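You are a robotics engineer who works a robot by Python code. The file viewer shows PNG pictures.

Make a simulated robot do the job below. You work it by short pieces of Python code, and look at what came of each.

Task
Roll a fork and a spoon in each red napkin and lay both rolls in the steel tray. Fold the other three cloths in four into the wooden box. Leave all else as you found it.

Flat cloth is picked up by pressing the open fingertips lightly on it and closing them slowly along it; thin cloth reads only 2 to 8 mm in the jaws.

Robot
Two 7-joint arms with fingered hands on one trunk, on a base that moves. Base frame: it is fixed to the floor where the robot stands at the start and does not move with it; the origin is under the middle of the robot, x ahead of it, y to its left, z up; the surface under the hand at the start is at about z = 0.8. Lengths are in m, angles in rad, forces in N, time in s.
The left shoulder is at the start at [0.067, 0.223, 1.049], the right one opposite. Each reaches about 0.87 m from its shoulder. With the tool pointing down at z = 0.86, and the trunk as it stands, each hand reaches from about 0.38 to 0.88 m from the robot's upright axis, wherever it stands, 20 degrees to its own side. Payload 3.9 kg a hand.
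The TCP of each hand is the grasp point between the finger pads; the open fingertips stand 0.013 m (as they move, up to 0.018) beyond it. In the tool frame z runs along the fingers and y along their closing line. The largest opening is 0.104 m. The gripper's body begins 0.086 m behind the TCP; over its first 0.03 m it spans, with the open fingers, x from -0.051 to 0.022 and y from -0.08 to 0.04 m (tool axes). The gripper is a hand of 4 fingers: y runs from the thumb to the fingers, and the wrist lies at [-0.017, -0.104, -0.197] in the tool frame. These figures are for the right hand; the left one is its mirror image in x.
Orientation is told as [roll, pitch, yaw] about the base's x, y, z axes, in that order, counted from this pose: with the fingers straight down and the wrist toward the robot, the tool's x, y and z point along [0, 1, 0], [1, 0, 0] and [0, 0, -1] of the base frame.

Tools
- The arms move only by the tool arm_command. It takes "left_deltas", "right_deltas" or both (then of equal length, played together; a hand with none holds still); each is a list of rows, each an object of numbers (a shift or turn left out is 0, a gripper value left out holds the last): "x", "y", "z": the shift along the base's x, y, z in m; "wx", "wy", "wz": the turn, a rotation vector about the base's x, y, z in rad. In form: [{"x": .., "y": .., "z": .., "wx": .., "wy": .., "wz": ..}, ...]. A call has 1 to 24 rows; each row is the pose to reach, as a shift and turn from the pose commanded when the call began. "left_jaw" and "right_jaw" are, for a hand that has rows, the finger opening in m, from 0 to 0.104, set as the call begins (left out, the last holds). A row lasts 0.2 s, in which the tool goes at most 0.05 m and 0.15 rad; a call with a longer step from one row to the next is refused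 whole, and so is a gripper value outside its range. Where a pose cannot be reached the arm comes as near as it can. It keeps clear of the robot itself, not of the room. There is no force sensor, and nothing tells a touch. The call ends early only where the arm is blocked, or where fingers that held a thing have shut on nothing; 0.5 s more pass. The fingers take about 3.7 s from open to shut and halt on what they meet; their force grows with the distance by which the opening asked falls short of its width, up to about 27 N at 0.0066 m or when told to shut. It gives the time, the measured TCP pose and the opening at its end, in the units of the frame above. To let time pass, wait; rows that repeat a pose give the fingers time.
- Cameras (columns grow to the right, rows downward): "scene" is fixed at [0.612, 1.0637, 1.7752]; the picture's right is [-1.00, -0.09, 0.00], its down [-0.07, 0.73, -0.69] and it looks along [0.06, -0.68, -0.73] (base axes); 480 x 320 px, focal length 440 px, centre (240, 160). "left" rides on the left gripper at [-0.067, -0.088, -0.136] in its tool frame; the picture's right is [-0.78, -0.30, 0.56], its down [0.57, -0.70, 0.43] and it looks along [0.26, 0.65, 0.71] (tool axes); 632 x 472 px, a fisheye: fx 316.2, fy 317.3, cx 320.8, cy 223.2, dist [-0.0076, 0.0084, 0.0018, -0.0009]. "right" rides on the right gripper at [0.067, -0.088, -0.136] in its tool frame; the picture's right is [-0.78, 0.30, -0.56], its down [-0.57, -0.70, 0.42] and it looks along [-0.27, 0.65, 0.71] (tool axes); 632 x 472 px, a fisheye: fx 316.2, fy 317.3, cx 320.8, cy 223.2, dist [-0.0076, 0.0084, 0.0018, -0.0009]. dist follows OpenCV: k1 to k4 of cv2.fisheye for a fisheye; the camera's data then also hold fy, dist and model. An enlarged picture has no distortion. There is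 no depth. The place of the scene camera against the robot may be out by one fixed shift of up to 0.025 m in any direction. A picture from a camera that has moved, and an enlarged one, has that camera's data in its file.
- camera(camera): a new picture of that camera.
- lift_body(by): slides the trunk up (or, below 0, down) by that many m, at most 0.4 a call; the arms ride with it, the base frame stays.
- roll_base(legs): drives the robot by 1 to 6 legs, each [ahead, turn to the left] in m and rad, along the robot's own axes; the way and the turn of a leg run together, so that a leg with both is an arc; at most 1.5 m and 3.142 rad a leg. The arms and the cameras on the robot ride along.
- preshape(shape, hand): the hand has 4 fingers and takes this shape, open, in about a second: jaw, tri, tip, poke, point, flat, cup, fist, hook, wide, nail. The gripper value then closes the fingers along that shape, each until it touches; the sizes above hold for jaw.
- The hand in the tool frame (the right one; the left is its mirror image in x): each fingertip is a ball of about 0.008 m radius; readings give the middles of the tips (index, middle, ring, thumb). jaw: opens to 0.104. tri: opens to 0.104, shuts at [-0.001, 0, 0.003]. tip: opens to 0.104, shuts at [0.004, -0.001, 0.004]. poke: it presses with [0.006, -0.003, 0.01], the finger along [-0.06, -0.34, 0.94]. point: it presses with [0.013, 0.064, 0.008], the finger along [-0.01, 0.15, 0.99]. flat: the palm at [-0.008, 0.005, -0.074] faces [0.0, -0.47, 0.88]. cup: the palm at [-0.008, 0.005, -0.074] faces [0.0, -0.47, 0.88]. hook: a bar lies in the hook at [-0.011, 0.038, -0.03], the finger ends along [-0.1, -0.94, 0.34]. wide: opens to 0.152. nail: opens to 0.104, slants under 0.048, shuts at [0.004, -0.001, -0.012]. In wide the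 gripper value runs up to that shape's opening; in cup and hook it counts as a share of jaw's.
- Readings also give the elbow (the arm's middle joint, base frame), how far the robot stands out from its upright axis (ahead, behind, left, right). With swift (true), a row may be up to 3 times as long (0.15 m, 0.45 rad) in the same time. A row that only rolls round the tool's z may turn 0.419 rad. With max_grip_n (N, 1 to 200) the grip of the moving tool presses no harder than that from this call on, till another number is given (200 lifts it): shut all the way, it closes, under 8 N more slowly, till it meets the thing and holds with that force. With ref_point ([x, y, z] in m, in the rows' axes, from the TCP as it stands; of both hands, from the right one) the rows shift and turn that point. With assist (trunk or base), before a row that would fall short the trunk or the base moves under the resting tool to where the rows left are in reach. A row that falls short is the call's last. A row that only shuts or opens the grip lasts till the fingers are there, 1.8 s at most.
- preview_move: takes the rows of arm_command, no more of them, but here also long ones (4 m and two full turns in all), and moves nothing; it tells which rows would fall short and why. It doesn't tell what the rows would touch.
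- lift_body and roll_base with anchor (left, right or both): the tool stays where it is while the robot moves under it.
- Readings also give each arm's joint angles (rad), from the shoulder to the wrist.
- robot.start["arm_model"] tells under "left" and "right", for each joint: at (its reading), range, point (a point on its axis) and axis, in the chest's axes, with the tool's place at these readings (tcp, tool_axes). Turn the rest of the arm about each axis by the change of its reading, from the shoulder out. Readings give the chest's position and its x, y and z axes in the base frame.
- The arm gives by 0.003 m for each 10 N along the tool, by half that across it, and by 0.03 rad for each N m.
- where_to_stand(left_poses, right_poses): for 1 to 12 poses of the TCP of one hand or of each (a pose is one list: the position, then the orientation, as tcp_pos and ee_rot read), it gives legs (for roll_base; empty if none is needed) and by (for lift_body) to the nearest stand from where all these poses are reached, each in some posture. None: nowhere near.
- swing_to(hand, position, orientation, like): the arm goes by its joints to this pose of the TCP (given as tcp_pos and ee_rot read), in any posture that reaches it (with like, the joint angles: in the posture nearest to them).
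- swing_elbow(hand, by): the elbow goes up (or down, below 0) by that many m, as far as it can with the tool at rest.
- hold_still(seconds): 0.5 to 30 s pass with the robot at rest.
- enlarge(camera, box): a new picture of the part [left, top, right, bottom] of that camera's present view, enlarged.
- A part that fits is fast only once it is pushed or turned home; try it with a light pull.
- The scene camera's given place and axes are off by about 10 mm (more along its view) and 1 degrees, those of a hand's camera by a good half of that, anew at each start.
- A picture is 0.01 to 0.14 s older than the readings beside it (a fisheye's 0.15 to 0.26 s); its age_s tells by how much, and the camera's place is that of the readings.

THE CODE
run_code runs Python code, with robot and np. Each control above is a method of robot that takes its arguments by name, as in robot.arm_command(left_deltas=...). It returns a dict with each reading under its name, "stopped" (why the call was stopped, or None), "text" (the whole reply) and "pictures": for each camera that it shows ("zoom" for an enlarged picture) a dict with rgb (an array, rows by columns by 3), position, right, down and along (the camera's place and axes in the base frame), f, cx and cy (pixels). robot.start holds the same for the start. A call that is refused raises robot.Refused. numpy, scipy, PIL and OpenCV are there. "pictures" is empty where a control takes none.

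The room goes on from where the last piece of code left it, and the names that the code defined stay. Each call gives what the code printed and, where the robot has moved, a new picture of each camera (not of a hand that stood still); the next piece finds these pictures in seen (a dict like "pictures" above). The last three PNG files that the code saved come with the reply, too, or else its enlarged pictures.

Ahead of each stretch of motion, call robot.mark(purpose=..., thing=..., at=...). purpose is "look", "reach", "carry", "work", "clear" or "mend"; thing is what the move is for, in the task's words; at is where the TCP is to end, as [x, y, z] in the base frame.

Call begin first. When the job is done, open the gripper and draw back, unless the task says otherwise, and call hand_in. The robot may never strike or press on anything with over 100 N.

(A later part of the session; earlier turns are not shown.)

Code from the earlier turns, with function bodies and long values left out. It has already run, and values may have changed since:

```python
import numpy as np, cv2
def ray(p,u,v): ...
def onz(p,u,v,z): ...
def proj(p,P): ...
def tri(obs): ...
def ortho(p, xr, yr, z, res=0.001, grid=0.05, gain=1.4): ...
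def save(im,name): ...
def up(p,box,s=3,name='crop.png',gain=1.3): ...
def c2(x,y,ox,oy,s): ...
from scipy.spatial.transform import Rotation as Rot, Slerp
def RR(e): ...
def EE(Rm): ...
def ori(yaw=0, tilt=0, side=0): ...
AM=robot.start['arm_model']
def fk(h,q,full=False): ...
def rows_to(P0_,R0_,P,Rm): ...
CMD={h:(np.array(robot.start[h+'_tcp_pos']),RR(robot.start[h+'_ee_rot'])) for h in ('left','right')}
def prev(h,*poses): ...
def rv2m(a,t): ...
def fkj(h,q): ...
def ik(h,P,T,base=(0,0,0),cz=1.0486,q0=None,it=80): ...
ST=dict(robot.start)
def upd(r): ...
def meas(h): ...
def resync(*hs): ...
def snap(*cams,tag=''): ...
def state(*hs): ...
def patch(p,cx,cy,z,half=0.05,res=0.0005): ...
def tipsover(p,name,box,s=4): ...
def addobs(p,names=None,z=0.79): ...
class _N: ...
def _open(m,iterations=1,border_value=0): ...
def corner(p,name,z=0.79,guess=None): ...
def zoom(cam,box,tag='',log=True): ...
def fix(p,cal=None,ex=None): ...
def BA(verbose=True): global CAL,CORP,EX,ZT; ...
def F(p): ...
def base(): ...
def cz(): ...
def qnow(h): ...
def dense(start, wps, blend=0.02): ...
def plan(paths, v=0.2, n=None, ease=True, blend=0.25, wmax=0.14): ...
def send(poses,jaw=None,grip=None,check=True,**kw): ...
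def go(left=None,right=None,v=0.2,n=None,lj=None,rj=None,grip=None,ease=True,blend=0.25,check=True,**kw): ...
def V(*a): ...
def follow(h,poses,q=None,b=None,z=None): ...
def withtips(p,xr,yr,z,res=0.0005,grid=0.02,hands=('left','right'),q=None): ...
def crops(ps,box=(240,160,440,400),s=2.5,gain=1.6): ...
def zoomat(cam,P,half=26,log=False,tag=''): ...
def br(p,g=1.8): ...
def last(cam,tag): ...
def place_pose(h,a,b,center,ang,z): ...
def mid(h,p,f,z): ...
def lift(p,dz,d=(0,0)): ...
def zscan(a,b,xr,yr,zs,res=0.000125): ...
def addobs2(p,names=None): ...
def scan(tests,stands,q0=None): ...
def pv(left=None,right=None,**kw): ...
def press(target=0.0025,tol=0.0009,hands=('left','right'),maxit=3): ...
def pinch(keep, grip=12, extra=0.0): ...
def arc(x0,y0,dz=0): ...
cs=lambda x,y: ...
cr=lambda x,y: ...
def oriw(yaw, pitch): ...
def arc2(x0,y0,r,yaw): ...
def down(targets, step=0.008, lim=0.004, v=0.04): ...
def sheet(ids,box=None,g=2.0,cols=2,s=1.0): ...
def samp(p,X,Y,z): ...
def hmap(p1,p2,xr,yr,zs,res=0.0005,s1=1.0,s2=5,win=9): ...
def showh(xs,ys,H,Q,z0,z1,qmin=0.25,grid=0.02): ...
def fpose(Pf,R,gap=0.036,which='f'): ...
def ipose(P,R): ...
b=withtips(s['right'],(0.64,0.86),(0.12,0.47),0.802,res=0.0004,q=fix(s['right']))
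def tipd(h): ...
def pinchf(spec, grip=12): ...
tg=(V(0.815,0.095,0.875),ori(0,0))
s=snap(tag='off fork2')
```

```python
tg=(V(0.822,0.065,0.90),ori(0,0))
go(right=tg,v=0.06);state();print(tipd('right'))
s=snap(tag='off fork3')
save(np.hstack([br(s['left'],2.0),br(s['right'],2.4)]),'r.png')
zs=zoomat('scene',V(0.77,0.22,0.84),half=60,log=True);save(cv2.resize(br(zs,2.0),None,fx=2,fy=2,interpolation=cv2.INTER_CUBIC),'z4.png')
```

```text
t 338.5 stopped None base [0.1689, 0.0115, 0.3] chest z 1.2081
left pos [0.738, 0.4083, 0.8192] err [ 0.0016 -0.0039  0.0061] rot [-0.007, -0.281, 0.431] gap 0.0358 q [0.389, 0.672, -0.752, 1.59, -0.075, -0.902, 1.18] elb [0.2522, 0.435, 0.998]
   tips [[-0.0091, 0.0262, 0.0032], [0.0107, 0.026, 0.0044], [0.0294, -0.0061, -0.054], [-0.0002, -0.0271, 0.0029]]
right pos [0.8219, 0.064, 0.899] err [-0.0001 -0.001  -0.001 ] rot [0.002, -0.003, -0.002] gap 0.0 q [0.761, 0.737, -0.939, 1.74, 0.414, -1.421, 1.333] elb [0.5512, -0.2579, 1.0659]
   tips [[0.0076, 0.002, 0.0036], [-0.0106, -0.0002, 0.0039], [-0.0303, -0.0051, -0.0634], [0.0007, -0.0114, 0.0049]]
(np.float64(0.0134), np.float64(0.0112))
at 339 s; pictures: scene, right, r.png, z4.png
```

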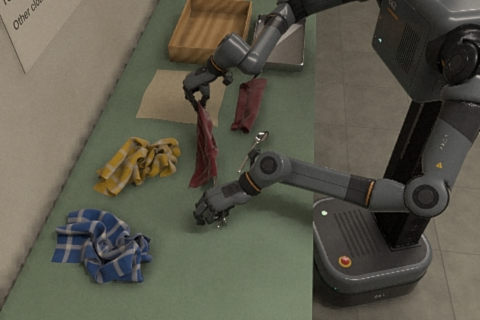

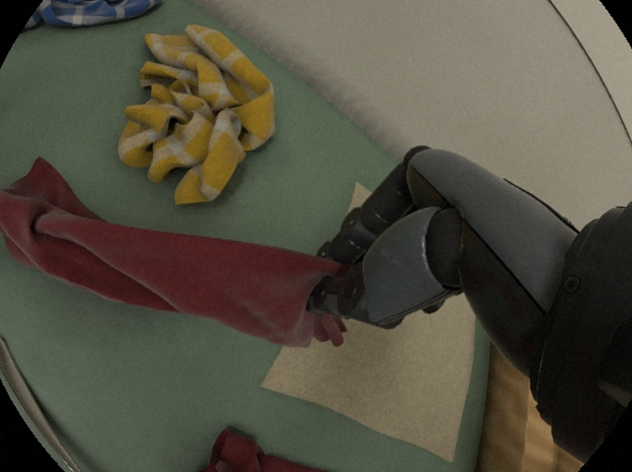

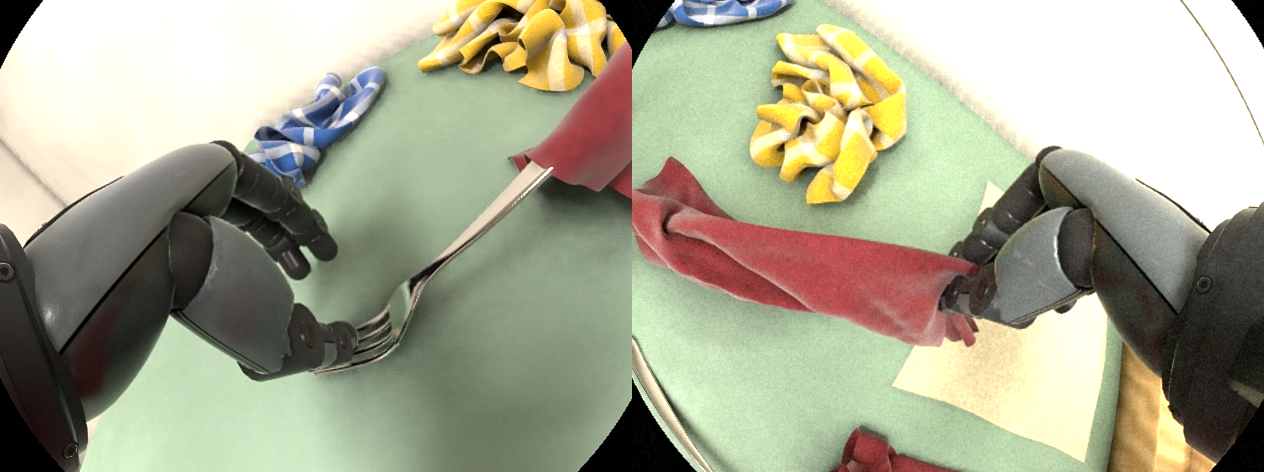

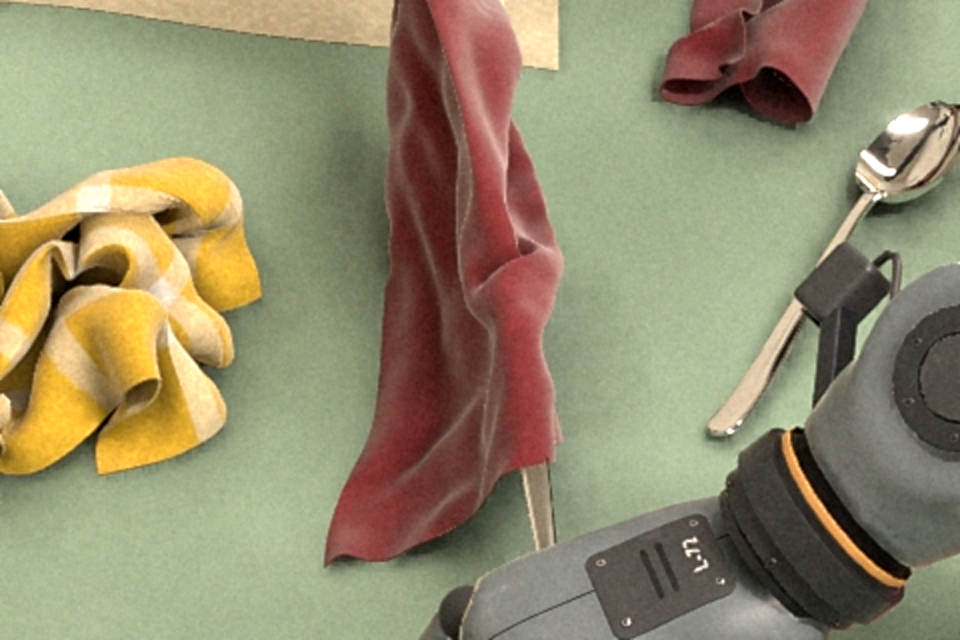

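```python
Pt=CMD['left'][0]+CMD['left'][1]@V(0,-0.026,0.003);print(Pt)
pl=[fpose(Pt+V(-0.004,0.01,0.0025),ori(25,16),which='t'),fpose(V(0.675,0.52,Pt[2]+0.0025),ori(30,16),which='t'),fpose(V(0.655,0.69,Pt[2]+0.0025),ori(38,16),which='t')]
follow('left',pl)
robot.mark(purpose='mend',thing='fork, slid out of the red napkin',at=np.round(pl[-1][0],3).tolist())
go(left=pl[:2],v=[0.05,0.09]);state('left')
s=snap(tag='fork out2')
save(np.hstack([br(s['left'],2.0),br(s['right'],2.4)]),'r.png')
```

```text
[0.7145 0.402  0.803 ]
left [0.732 0.422 0.816] e0.000 m0.93 [ 0.36  0.67 -0.71  1.58 -0.07 -0.88  1.15] elb [0.24 0.43 1.  ]
left [0.696 0.532 0.816] e0.000 m0.96 [ 0.28  0.82 -0.59  1.55  0.03 -0.77  1.11] elb [0.21 0.46 1.01]
left [0.674 0.705 0.816] e0.000 m1.12 [ 0.4   0.91 -0.55  1.15  0.3  -0.53  0.96] elb [0.23 0.48 1.05]
t 341.4 stopped None base [0.1689, 0.0115, 0.3] chest z 1.2076
left pos [0.6976, 0.5296, 0.819] err [ 0.0017 -0.0025  0.0034] rot [0.0, -0.279, 0.522] gap 0.036 q [0.307, 0.869, -0.653, 1.571, 0.04, -0.771, 1.18] elb [0.211, 0.4729, 1.0259]
   tips [[-0.0091, 0.0262, 0.0032], [0.0107, 0.026, 0.0044], [0.0294, -0.0061, -0.054], [0.0005, -0.0265, 0.0021]]
at 342 s; pictures: scene, left, r.png
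```

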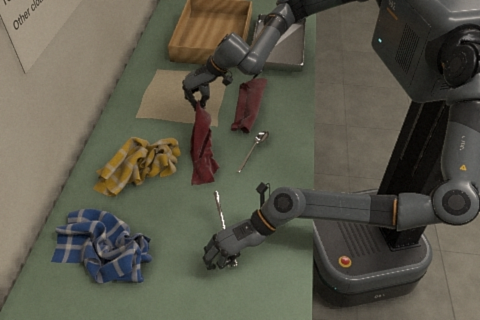

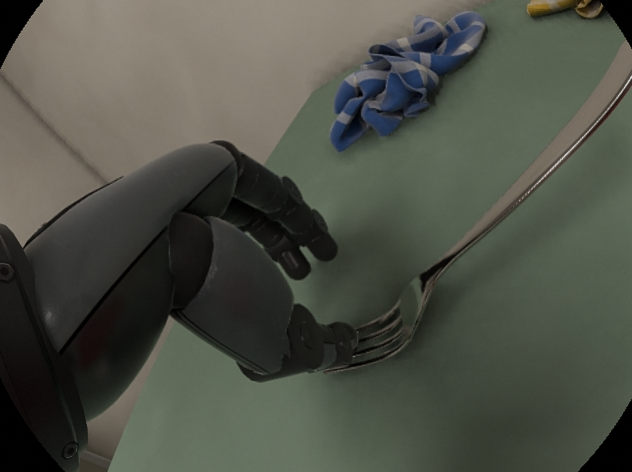

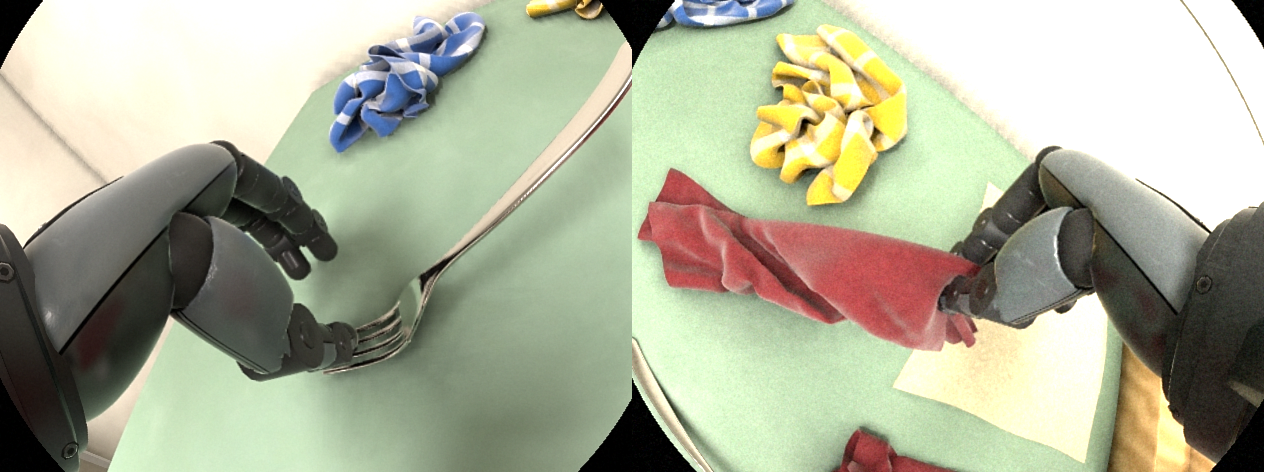

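```python
e=pl[2]
go(left=[e,lift(e,0.016),lift(e,0.05,(0.005,-0.005))],v=[0.11,0.02,0.1]);state('left')
s=snap(tag='fork parked')
zr=zoom('right',[0,140,200,330],'TL');zs=zoomat('scene',V(0.80,0.24,0.81),half=36,log=True,tag='TL')
a=ortho(fix(zr),(0.72,0.88),(0.14,0.34),0.802,res=0.0003,grid=0.02,gain=2.6);b=ortho(fix(zs),(0.72,0.88),(0.14,0.34),0.802,res=0.0003,grid=0.02,gain=2.0)
save(np.hstack([a,b]),'w.png')
save(br(zoom('right',[250,220,400,380]),3),'z.png')
```

```text
t 348.4 stopped None base [0.1689, 0.0115, 0.3] chest z 1.2085
left pos [0.679, 0.6992, 0.8661] err [-0.     -0.0007  0.0005] rot [0.0, -0.277, 0.661] gap 0.035 q [0.424, 1.044, -0.604, 1.318, 0.384, -0.627, 1.012] elb [0.22, 0.506, 1.079]
   tips [[-0.0091, 0.0262, 0.0032], [0.0107, 0.026, 0.0044], [0.0294, -0.0061, -0.054], [0.0005, -0.0265, 0.0021]]
at 349 s; pictures: scene, left, w.png, z.png
```

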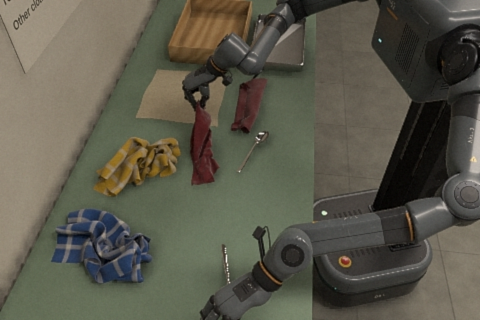

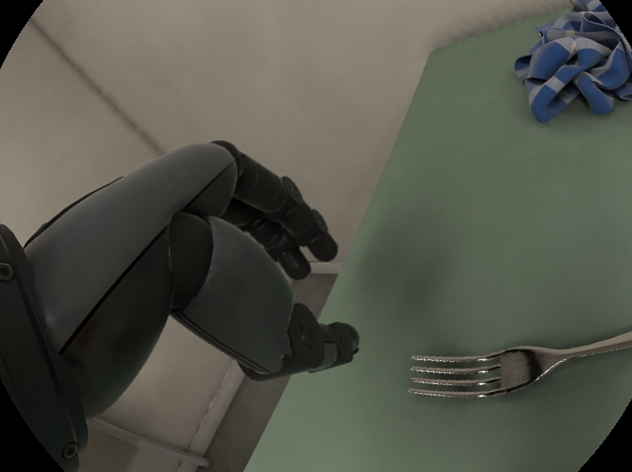

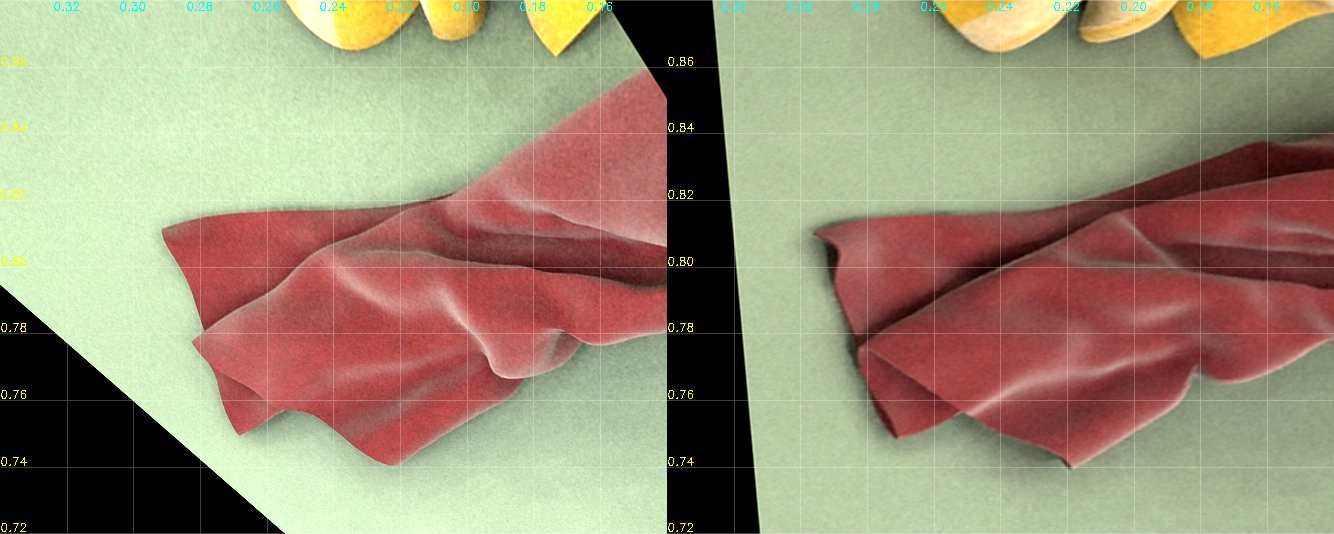

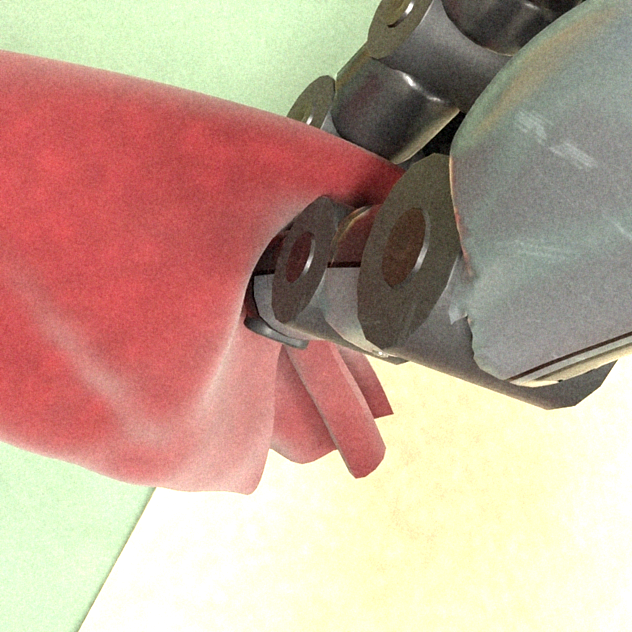

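```python
pr=[(V(0.815,0.13,1.02),ori(0,5)),(V(0.80,0.20,1.12),ori(0,10)),(V(0.74,0.30,1.16),ori(0,15))]
pl=[(V(0.68,0.66,0.90),ori(25,12)),(V(0.69,0.62,0.92),ori(15,10)),(V(0.70,0.58,0.93),ori(8,10))]
follow('right',pr);follow('left',pl)
robot.mark(purpose='work',thing='red napkin, lifted to fall open',at=[0.74,0.30,1.16])
go(right=pr,left=pl,v=0.16);state();print(tipd('right'))
s=snap(tag='hang A')
zs=zoomat('scene',V(0.74,0.30,1.0),half=90,log=True);save(cv2.resize(br(zs,2.0),None,fx=2,fy=2,interpolation=cv2.INTER_CUBIC),'z4.png')
```

```text
right [0.815 0.13  1.02 ] e0.000 m0.50 [ 1.24  0.81 -1.22  1.8   0.7  -1.51  1.56] elb [ 0.6  -0.22  1.18]
right [0.8  0.2  1.12] e0.000 m0.52 [ 1.71  0.74 -1.48  1.72  0.97 -1.48  1.71] elb [ 0.6  -0.16  1.3 ]
right [0.74 0.3  1.16] e0.000 m0.50 [ 1.98  0.44 -1.6   1.54  1.12 -1.51  1.84] elb [ 0.57 -0.07  1.35]
left [0.68 0.66 0.9 ] e0.000 m1.04 [ 0.48  1.21 -0.68  1.48  0.75 -0.61  0.73] elb [0.21 0.52 1.12]
left [0.69 0.62 0.92] e0.000 m0.96 [ 0.55  1.26 -0.72  1.56  0.97 -0.62  0.52] elb [0.21 0.53 1.14]
left [0.7  0.58 0.93] e0.000 m0.89 [ 0.57  1.27 -0.73  1.63  1.03 -0.64  0.43] elb [0.22 0.53 1.15]
t 353.0 stopped None base [0.1689, 0.0115, 0.3] chest z 1.2082
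left pos [0.6998, 0.5794, 0.9301] err [-0.0002 -0.0006  0.0001] rot [0.002, -0.176, 0.142] gap 0.035 q [0.576, 1.283, -0.747, 1.644, 1.019, -0.627, 0.459] elb [0.2151, 0.5318, 1.1489]
   tips [[-0.0091, 0.0262, 0.0032], [0.0107, 0.026, 0.0044], [0.0294, -0.0061, -0.054], [0.0005, -0.0265, 0.0021]]
right pos [0.7395, 0.2992, 1.1594] err [-0.0005 -0.0008 -0.0006] rot [0.007, -0.264, -0.004] gap 0.0 q [1.463, 0.229, -1.019, 1.457, 0.469, -1.861, 1.497] elb [0.582, -0.0461, 1.197]
   tips [[0.0076, 0.002, 0.0036], [-0.0106, -0.0002, 0.0039], [-0.0303, -0.0051, -0.0634], [0.0007, -0.0114, 0.0049]]
(np.float64(0.0134), np.float64(0.0112))
at 353 s; pictures: scene, right, left, z4.png
```

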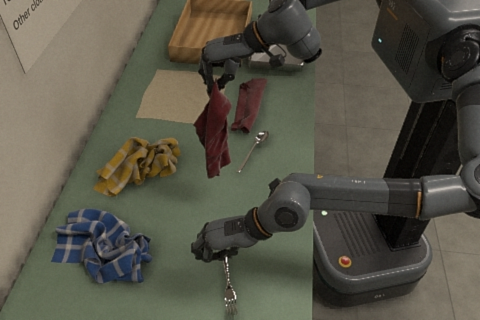

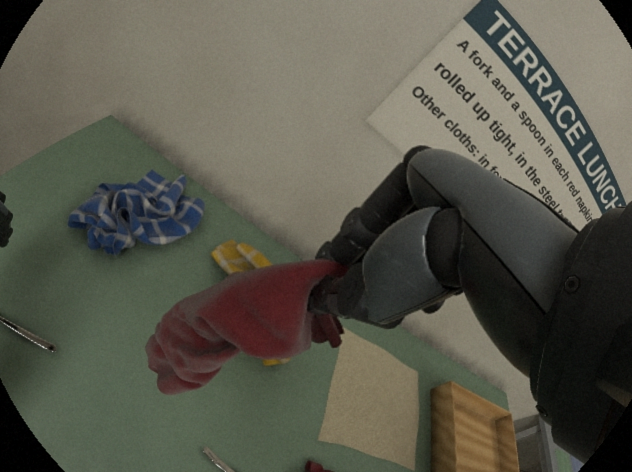

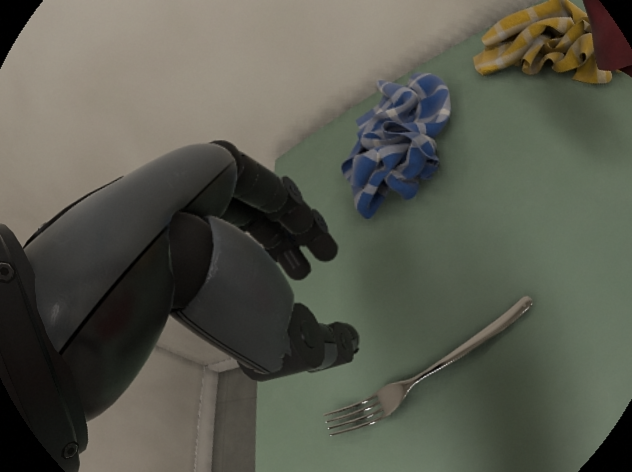

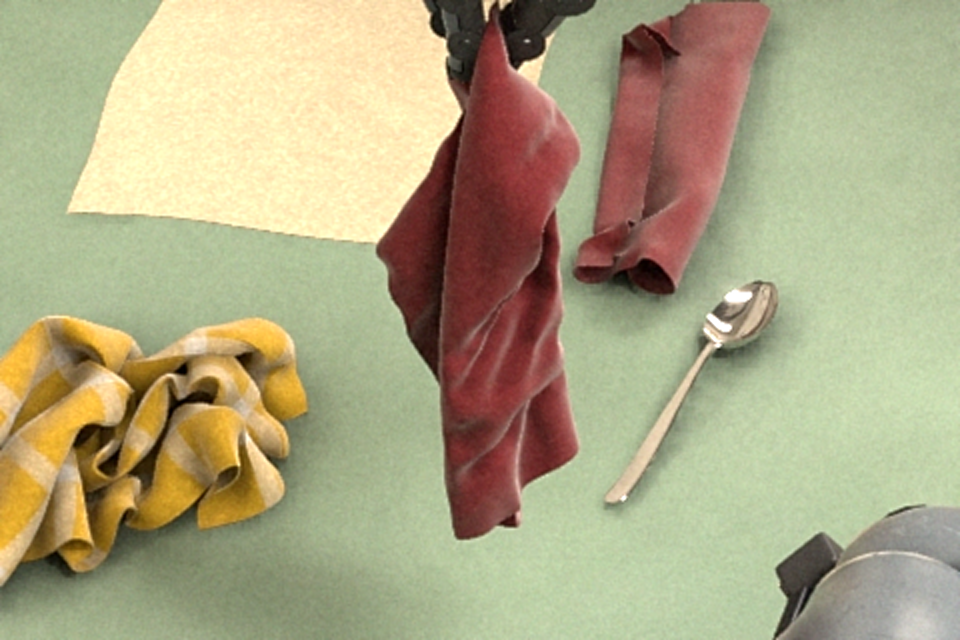

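```python
z1=zoom('right',[130,250,360,420],'hangA');z2=zoom('left',[540,0,632,100],'hangA')
save(np.hstack([br(z1,2.8),cv2.resize(br(z2,2.6),(632,632))]),'z.png')
zs=zoomat('scene',V(0.74,0.30,0.93),half=40,log=True);save(cv2.resize(br(zs,2.4),None,fx=2,fy=2,interpolation=cv2.INTER_CUBIC),'z4.png')
```

```text
at 356 s; pictures: z.png, z4.png
```

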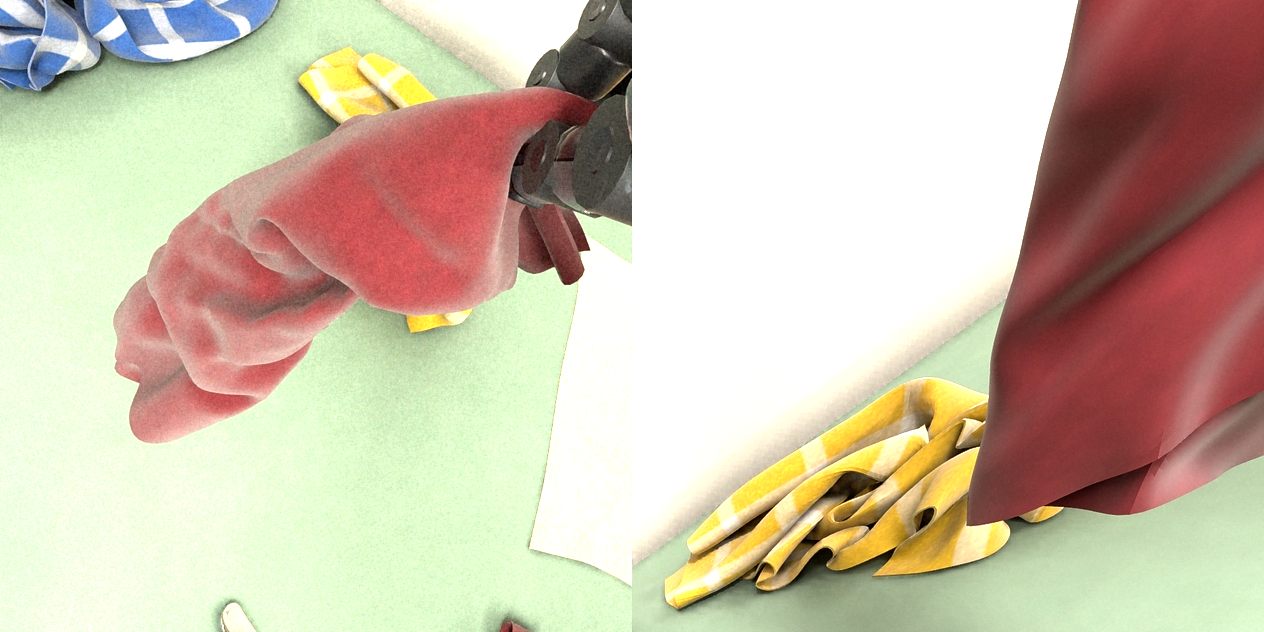

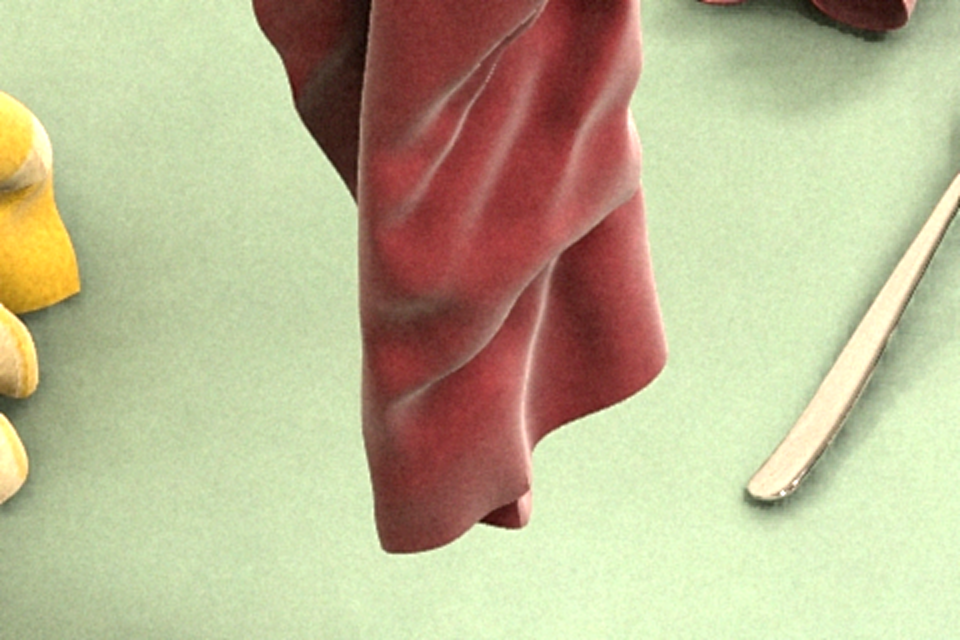

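```python
follow('right',[(V(0.72,0.30,1.16),ori(y,15)) for y in (20,40,60,80,95)])
follow('left',[(V(0.70,0.52,0.92),ori(0,0,-20)),(V(0.70,0.45,0.91),ori(0,0,-40)),(V(0.72,0.36,0.90),ori(0,0,-40)),(V(0.72,0.36,0.90),ori(-25,0,-40)),(V(0.72,0.36,0.90),ori(-25,0,-60))])
print(np.array(AM['left']['range']))
```

```text
right [0.72 0.3  1.16] e0.000 m0.54 [ 1.68  0.56 -1.32  1.74  0.84 -1.46  1.54] elb [ 0.6  -0.12  1.28]
right [0.72 0.3  1.16] e0.000 m0.70 [ 1.62  0.7  -1.28  1.82  0.89 -1.16  1.24] elb [ 0.61 -0.16  1.28]
right [0.72 0.3  1.16] e0.000 m0.72 [ 1.53  0.76 -1.18  1.8   1.09 -0.93  0.79] elb [ 0.61 -0.18  1.26]
right [0.72 0.3  1.16] e0.000 m0.85 [ 1.45  0.72 -1.02  1.67  1.46 -0.9   0.18] elb [ 0.61 -0.18  1.24]
right [0.72 0.3  1.16] e0.000 m0.91 [ 1.36  0.58 -0.8   1.49  1.64 -1.1  -0.26] elb [ 0.61 -0.15  1.2 ]
left [0.7  0.52 0.92] e0.000 m1.07 [ 0.65  1.11 -0.59  1.42  1.6  -0.94 -0.  ] elb [0.25 0.51 1.12]
left [0.7  0.45 0.91] e0.000 m0.93 [ 0.51  0.88 -0.32  1.39  1.67 -1.08  0.01] elb [0.26 0.49 1.06]
left [0.72 0.36 0.9 ] e0.000 m0.95 [ 0.49  0.79 -0.41  1.56  1.47 -0.97  0.23] elb [0.26 0.47 1.04]
left [0.72 0.36 0.9 ] e0.000 m0.65 [ 0.77  0.67 -0.43  1.1   1.72 -1.35 -0.32] elb [0.34 0.44 1.07]
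left [0.72 0.36 0.9 ] e0.004 m0.26 [ 1.08  0.42 -0.09  0.29  1.57 -1.66 -0.56] elb [0.42 0.39 1.12]
[[-1.1519  2.9671]
 [-0.4014  2.5656]
 [-2.5656  2.5656]
 [ 0.0349  2.5133]
 [-2.8623  2.8623]
 [-2.0071  2.0071]
 [-3.002   3.002 ]]
at 356 s; pictures: none, as the robot has not moved
```

```python
robot.mark(purpose='reach',thing='free corner of the red napkin',at=[0.70,0.40,0.91])
go(right=(V(0.72,0.28,1.16),ori(90,10)),left=(V(0.68,0.50,0.92),ori(-10,0,-25)),v=0.16,lj=0.05);state()
s=snap(tag='hang A turned')
zs=zoomat('scene',V(0.72,0.29,1.0),half=80,log=True);save(cv2.resize(br(zs,2.2),None,fx=2,fy=2,interpolation=cv2.INTER_CUBIC),'z4.png')
```

```text
t 360.0 stopped None base [0.1689, 0.0115, 0.3] chest z 1.2078
left pos [0.68, 0.4995, 0.9203] err [ 0.     -0.0005  0.0003] rot [-0.435, -0.005, -0.175] gap 0.0478 q [0.698, 1.154, -0.66, 1.384, 1.876, -1.004, -0.236] elb [0.2561, 0.522, 1.138]
   tips [[-0.0094, 0.0331, 0.0044], [0.0106, 0.0329, 0.0043], [0.0294, -0.0061, -0.054], [0.0, -0.0338, 0.0027]]
right pos [0.72, 0.2786, 1.1586] err [ 0.     -0.0014 -0.0014] rot [0.002, -0.173, 1.567] gap 0.0 q [1.274, 0.524, -0.668, 1.566, 1.429, -1.279, -0.12] elb [0.606, -0.1459, 1.176]
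   tips [[0.0076, 0.002, 0.0036], [-0.0106, -0.0002, 0.0039], [-0.0303, -0.0051, -0.0634], [-0.0007, -0.0109, 0.004]]
at 360 s; pictures: scene, right, left, z4.png
```

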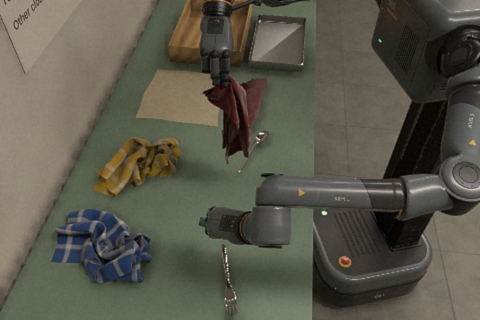

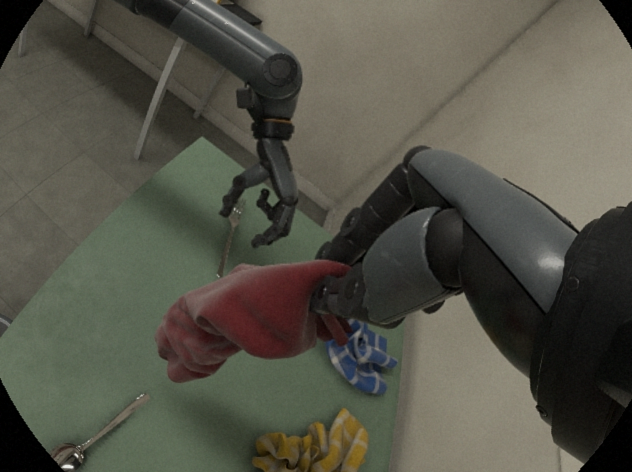

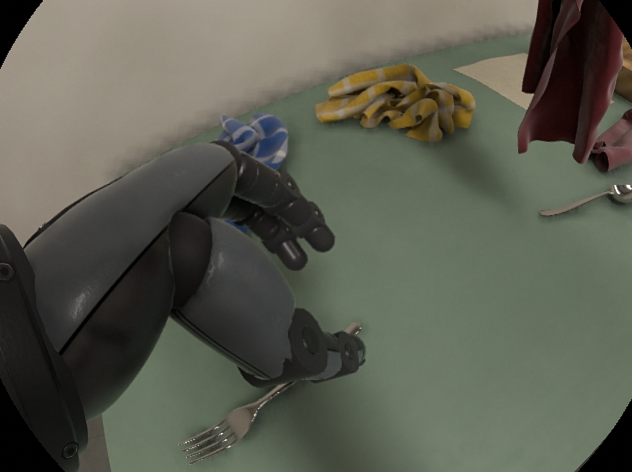

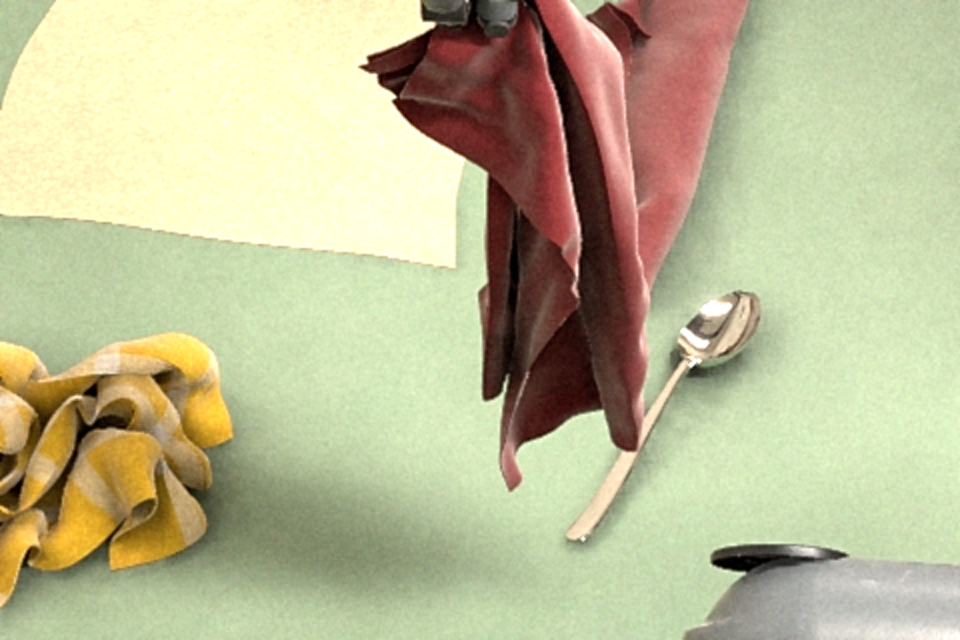

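```python
zl=zoom('left',[490,50,620,180],'TLair');zs=zoomat('scene',V(0.71,0.29,0.92),half=30,log=True,tag='TLair')
save(br(zl,2.8),'zl.png');save(cv2.resize(br(zs,2.4),None,fx=2,fy=2,interpolation=cv2.INTER_CUBIC),'z4.png')
```

```text
at 363 s; pictures: zl.png, z4.png
```

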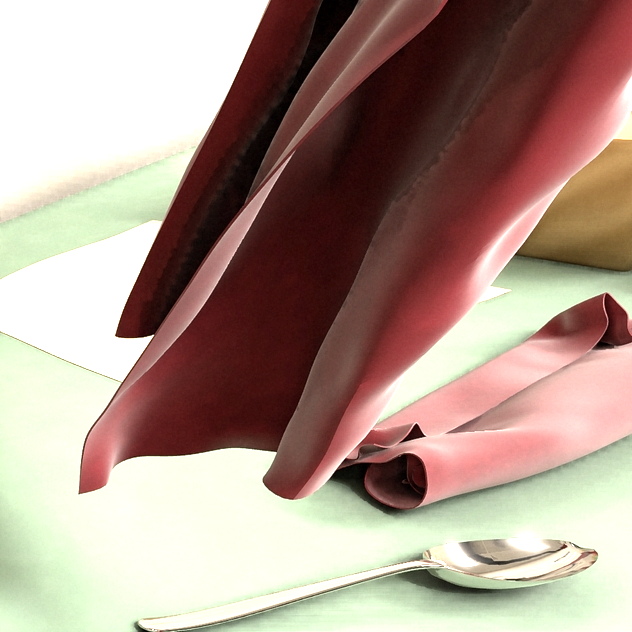

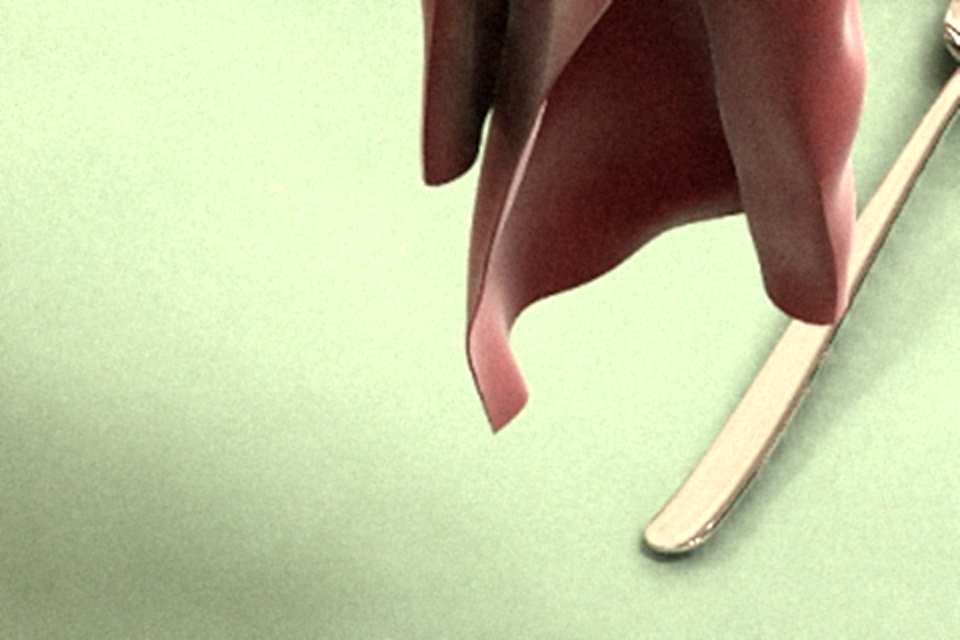

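```python
def T2(a,b,pa=None,pb=None,sa=1,sb=2):
    X,e=tri([(fix(pa or zl),a[0]/sa,a[1]/sa),(fix(pb or zs),b[0]/sb,b[1]/sb)]);return np.round(X,4),e
print('corner',T2((79,493),(495,433)))
print('edge bend',T2((88,430),(467,345)))
print('side edge',T2((106,485),(528,400)),T2((115,462),(520,312)))
print('edge up',T2((245,205),(545,100)))
print('Z tip',T2((295,498),(830,324)))
print('other',T2((118,337),(427,184)))
print('spoon end check',T2((138,624),(648,540)))
```

```text
corner (array([0.71  , 0.2943, 0.8976]), [0.0007, 0.0007])
edge bend (array([0.7134, 0.3004, 0.9256]), [0.0003, 0.0003])
side edge (array([0.7047, 0.2896, 0.9016]), [0.0002, 0.0002]) (array([0.7092, 0.276 , 0.9048]), [0.0031, 0.0031])
edge up (array([0.6965, 0.3117, 0.9971]), [0.0027, 0.0027])
Z tip (array([0.6552, 0.2865, 0.9218]), [0.0, 0.0])
other (array([0.7204, 0.2917, 0.9531]), [0.0006, 0.0006])
spoon end check (array([0.6911, 0.2201, 0.7883]), [0.001, 0.001])
at 363 s; pictures: none, as the robot has not moved
```

```python
GA=(V(0.711,0.287,0.925),ori(0,0,-50))
follow('left',[(V(0.711,0.335,0.93),GA[1]),GA])
robot.mark(purpose='reach',thing='free corner of the red napkin',at=[0.711,0.287,0.925])
go(left=[(V(0.708,0.38,0.935),ori(-2,0,-45)),(V(0.711,0.325,0.928),GA[1])],v=[0.18,0.1],lj=0.034)
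s=snap('left',tag='TL approach')
zl=zoom('left',[280,140,480,400],'TLair2');zs=zoomat('scene',V(0.71,0.30,0.92),half=30,log=True,tag='TLair2')
save(br(zl,2.8),'zl.png');save(cv2.resize(br(zs,2.4),None,fx=2,fy=2,interpolation=cv2.INTER_CUBIC),'z4.png')
print(proj(fix(zl),V(0.71,0.294,0.898)),proj(fix(zl),V(0.71,0.30,0.905)))
```

```text
left [0.711 0.335 0.93 ] e0.000 m0.89 [ 0.49  0.87 -0.44  1.62  1.69 -0.91  0.26] elb [0.25 0.48 1.05]
left [0.711 0.287 0.925] e0.000 m0.80 [ 0.44  0.78 -0.44  1.72  1.51 -0.88  0.39] elb [0.25 0.46 1.03]
[238.5795 382.2518] [228.1153 372.6721]
at 365 s; pictures: scene, left, zl.png, z4.png
```

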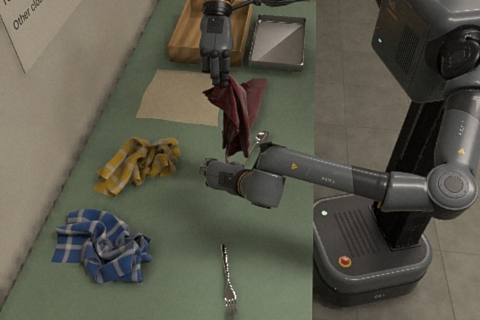

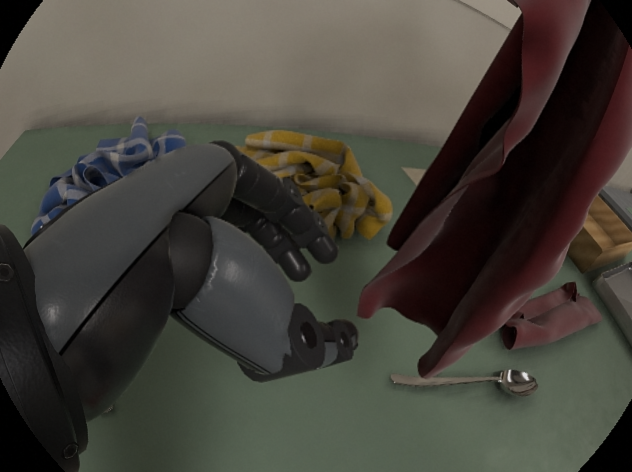

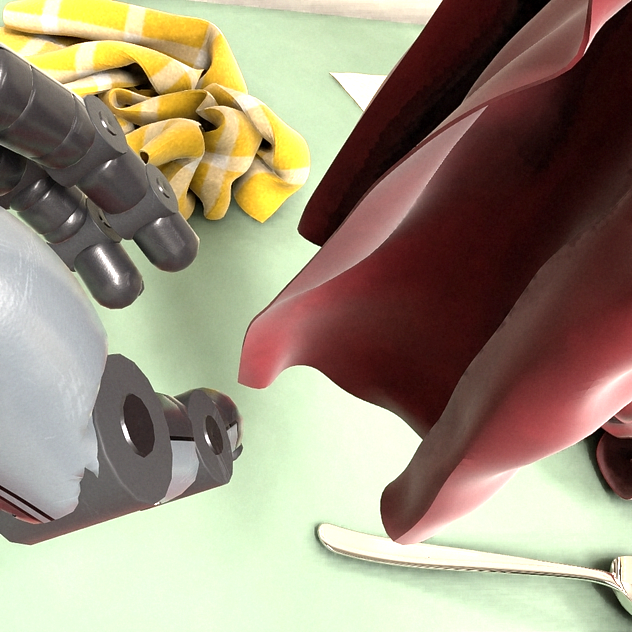

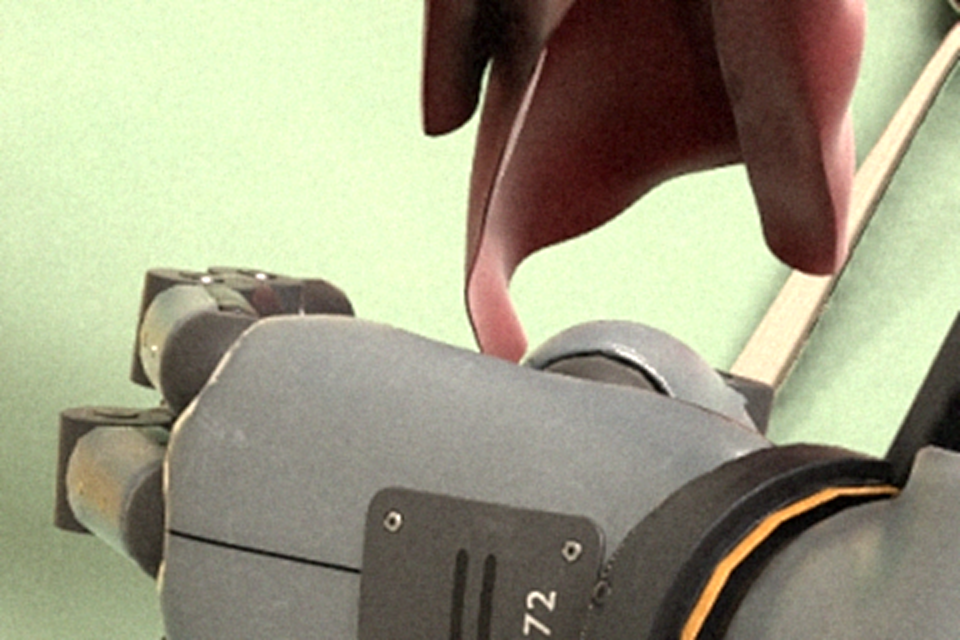

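```python
GA=(V(0.711,0.284,0.919),ori(0,0,-50))
go(left=GA,v=0.08)
go(left=GA,n=1,lj=0,grip=20)
print(tipd('left'));state('left')
s=snap('left',tag='TL pinched');save(br(zoom('left',[260,180,460,400]),2.8),'zl.png')
```

```text
(np.float64(0.0101), np.float64(0.0101))
t 368.7 stopped None base [0.1689, 0.0115, 0.3] chest z 1.2078
left pos [0.7113, 0.284, 0.9194] err [0.0003 0.     0.0004] rot [-0.874, -0.005, 0.0] gap 0.0 q [0.628, 1.019, -0.777, 1.731, 1.773, -0.613, 0.368] elb [0.264, 0.504, 1.0959]
   tips [[-0.0064, 0.0025, 0.0045], [0.0108, 0.0025, 0.0048], [0.0306, -0.0072, -0.0593], [0.0004, -0.0076, 0.0041]]
at 369 s; pictures: scene, left, zl.png
```

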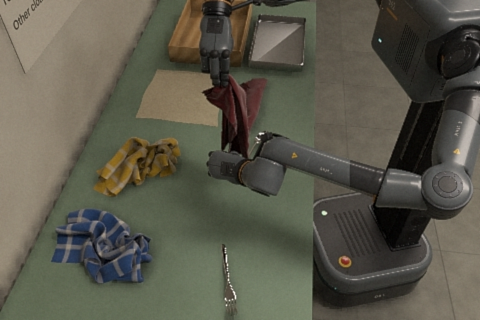

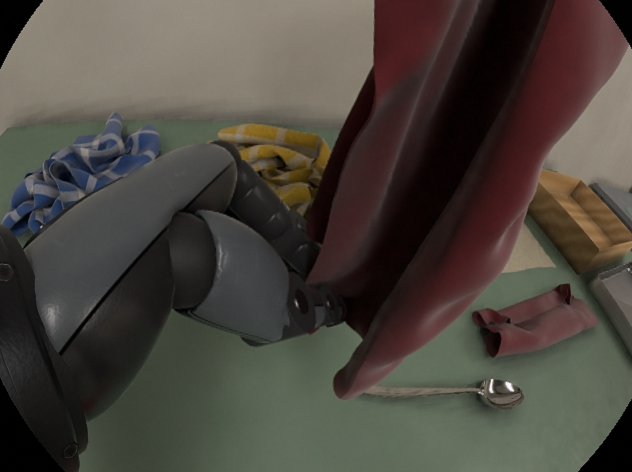

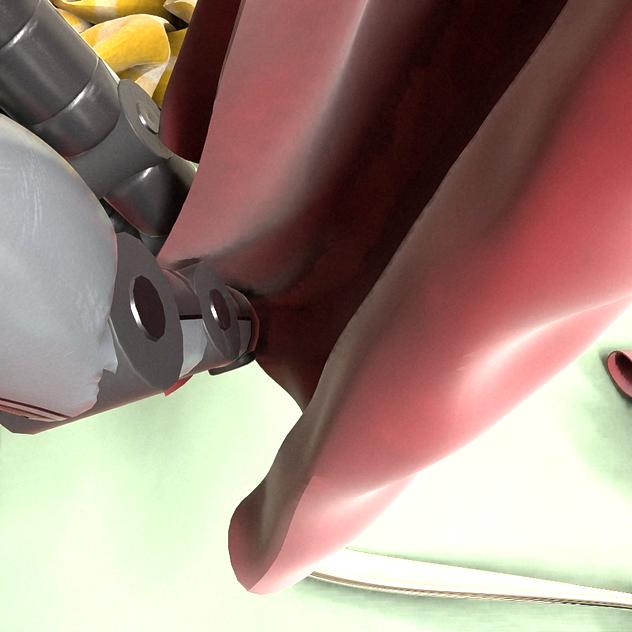

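```python
pl=[(V(0.70,0.40,0.98),ori(0,0,-40)),(V(0.69,0.45,1.10),ori(0,5,-25)),(V(0.69,0.45,1.19),ori(0,10,-15))]
pr=[(V(0.715,0.26,1.15),ori(65,10)),(V(0.70,0.245,1.12),ori(35,8)),(V(0.69,0.26,1.06),ori(10,5,15))]
follow('left',pl);follow('right',pr)
robot.mark(purpose='work',thing='red napkin, taken over by its corner',at=[0.69,0.45,1.19])
go(left=pl,right=pr,v=0.15);state();print(tipd('left'),tipd('right'))
s=snap(tag='swap A')
```

```text
left [0.7  0.4  0.98] e0.000 m0.86 [ 0.56  1.05 -0.42  1.65  1.71 -0.98  0.27] elb [0.24 0.51 1.1 ]
left [0.69 0.45 1.1 ] e0.000 m0.75 [ 0.66  1.23 -0.32  1.76  1.63 -1.11  0.33] elb [0.23 0.53 1.16]
left [0.69 0.45 1.19] e0.000 m0.68 [ 0.83  1.35 -0.36  1.84  1.57 -1.14  0.41] elb [0.23 0.53 1.21]
right [0.715 0.26  1.15 ] e0.000 m0.67 [ 1.32  0.73 -0.92  1.84  1.16 -1.14  0.54] elb [ 0.61 -0.2   1.21]
right [0.7   0.245 1.12 ] e0.000 m0.53 [ 1.53  0.79 -1.25  1.98  0.93 -1.3   1.3 ] elb [ 0.61 -0.19  1.26]
right [0.69 0.26 1.06] e0.000 m0.53 [ 1.42  0.7  -1.32  1.98  0.75 -1.39  1.86] elb [ 0.61 -0.18  1.22]
t 372.4 stopped None base [0.1689, 0.0115, 0.3] chest z 1.208
left pos [0.6901, 0.4498, 1.1906] err [ 0.0001 -0.0002  0.0006] rot [-0.258, -0.178, 0.0] gap 0.0 q [0.955, 1.482, -0.557, 1.859, 1.676, -1.021, 0.414] elb [0.2202, 0.538, 1.2449]
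   tips [[-0.0064, 0.0025, 0.0045], [0.011, 0.001, 0.0041], [0.0295, -0.0049, -0.0647], [0.0025, -0.0078, 0.0049]]
right pos [0.6906, 0.2584, 1.0594] err [ 0.0006 -0.0016 -0.0006] rot [0.265, -0.087, 0.174] gap 0.0 q [1.051, 0.471, -0.969, 1.941, 0.469, -1.621, 1.564] elb [0.584, -0.153, 1.1019]
   tips [[0.0076, 0.002, 0.0036], [-0.0107, -0.001, 0.0031], [-0.0303, -0.0051, -0.0634], [-0.0007, -0.0109, 0.004]]
(np.float64(0.0103), np.float64(0.0088)) (np.float64(0.0129), np.float64(0.0099))
at 373 s; pictures: scene, right, left
```

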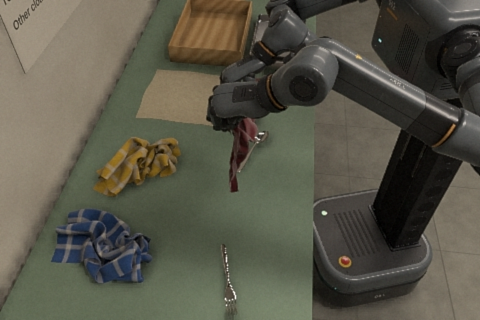

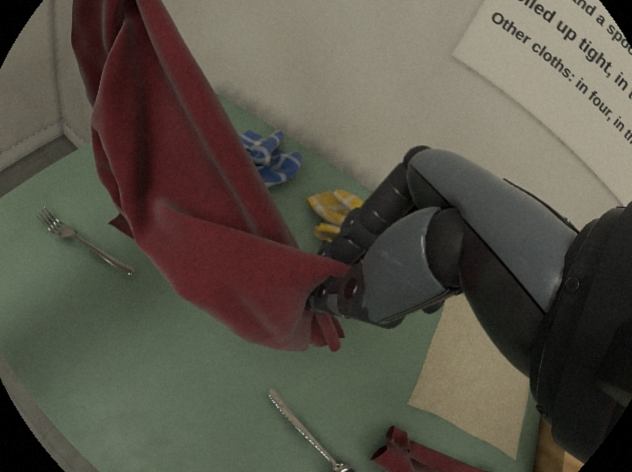

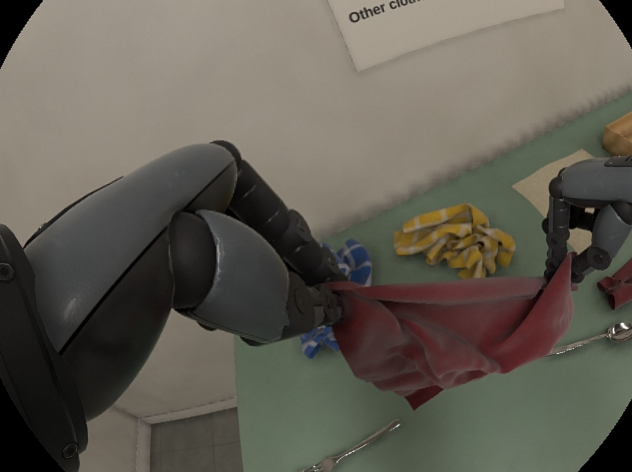

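```python
robot.mark(purpose='clear',thing='red napkin',at=[0.69,0.29,0.96])
go(right=CMD['right'],n=1,rj=0.036)
go(right=[(V(0.69,0.235,1.04),ori(5,2,25)),(V(0.69,0.29,0.96),ori(0,0,45))],v=0.14);state('right')
s=snap(tag='hang TL')
zs=zoomat('scene',V(0.69,0.45,1.0),half=80,log=True);save(cv2.resize(br(zs,2.2),None,fx=2,fy=2,interpolation=cv2.INTER_CUBIC),'z4.png')
```

```text
t 376.1 stopped None base [0.1689, 0.0115, 0.3] chest z 1.2082
right pos [0.6903, 0.2889, 0.9603] err [ 0.0003 -0.0011  0.0003] rot [0.784, -0.004, -0.002] gap 0.0362 q [0.654, 0.436, -1.016, 1.864, 0.052, -1.098, 1.965] elb [0.5179, -0.193, 1.006]
   tips [[0.0091, 0.0259, 0.0039], [-0.0108, 0.026, 0.004], [-0.0296, -0.0074, -0.0543], [0.0007, -0.0265, 0.0035]]
at 376 s; pictures: scene, right, z4.png
```

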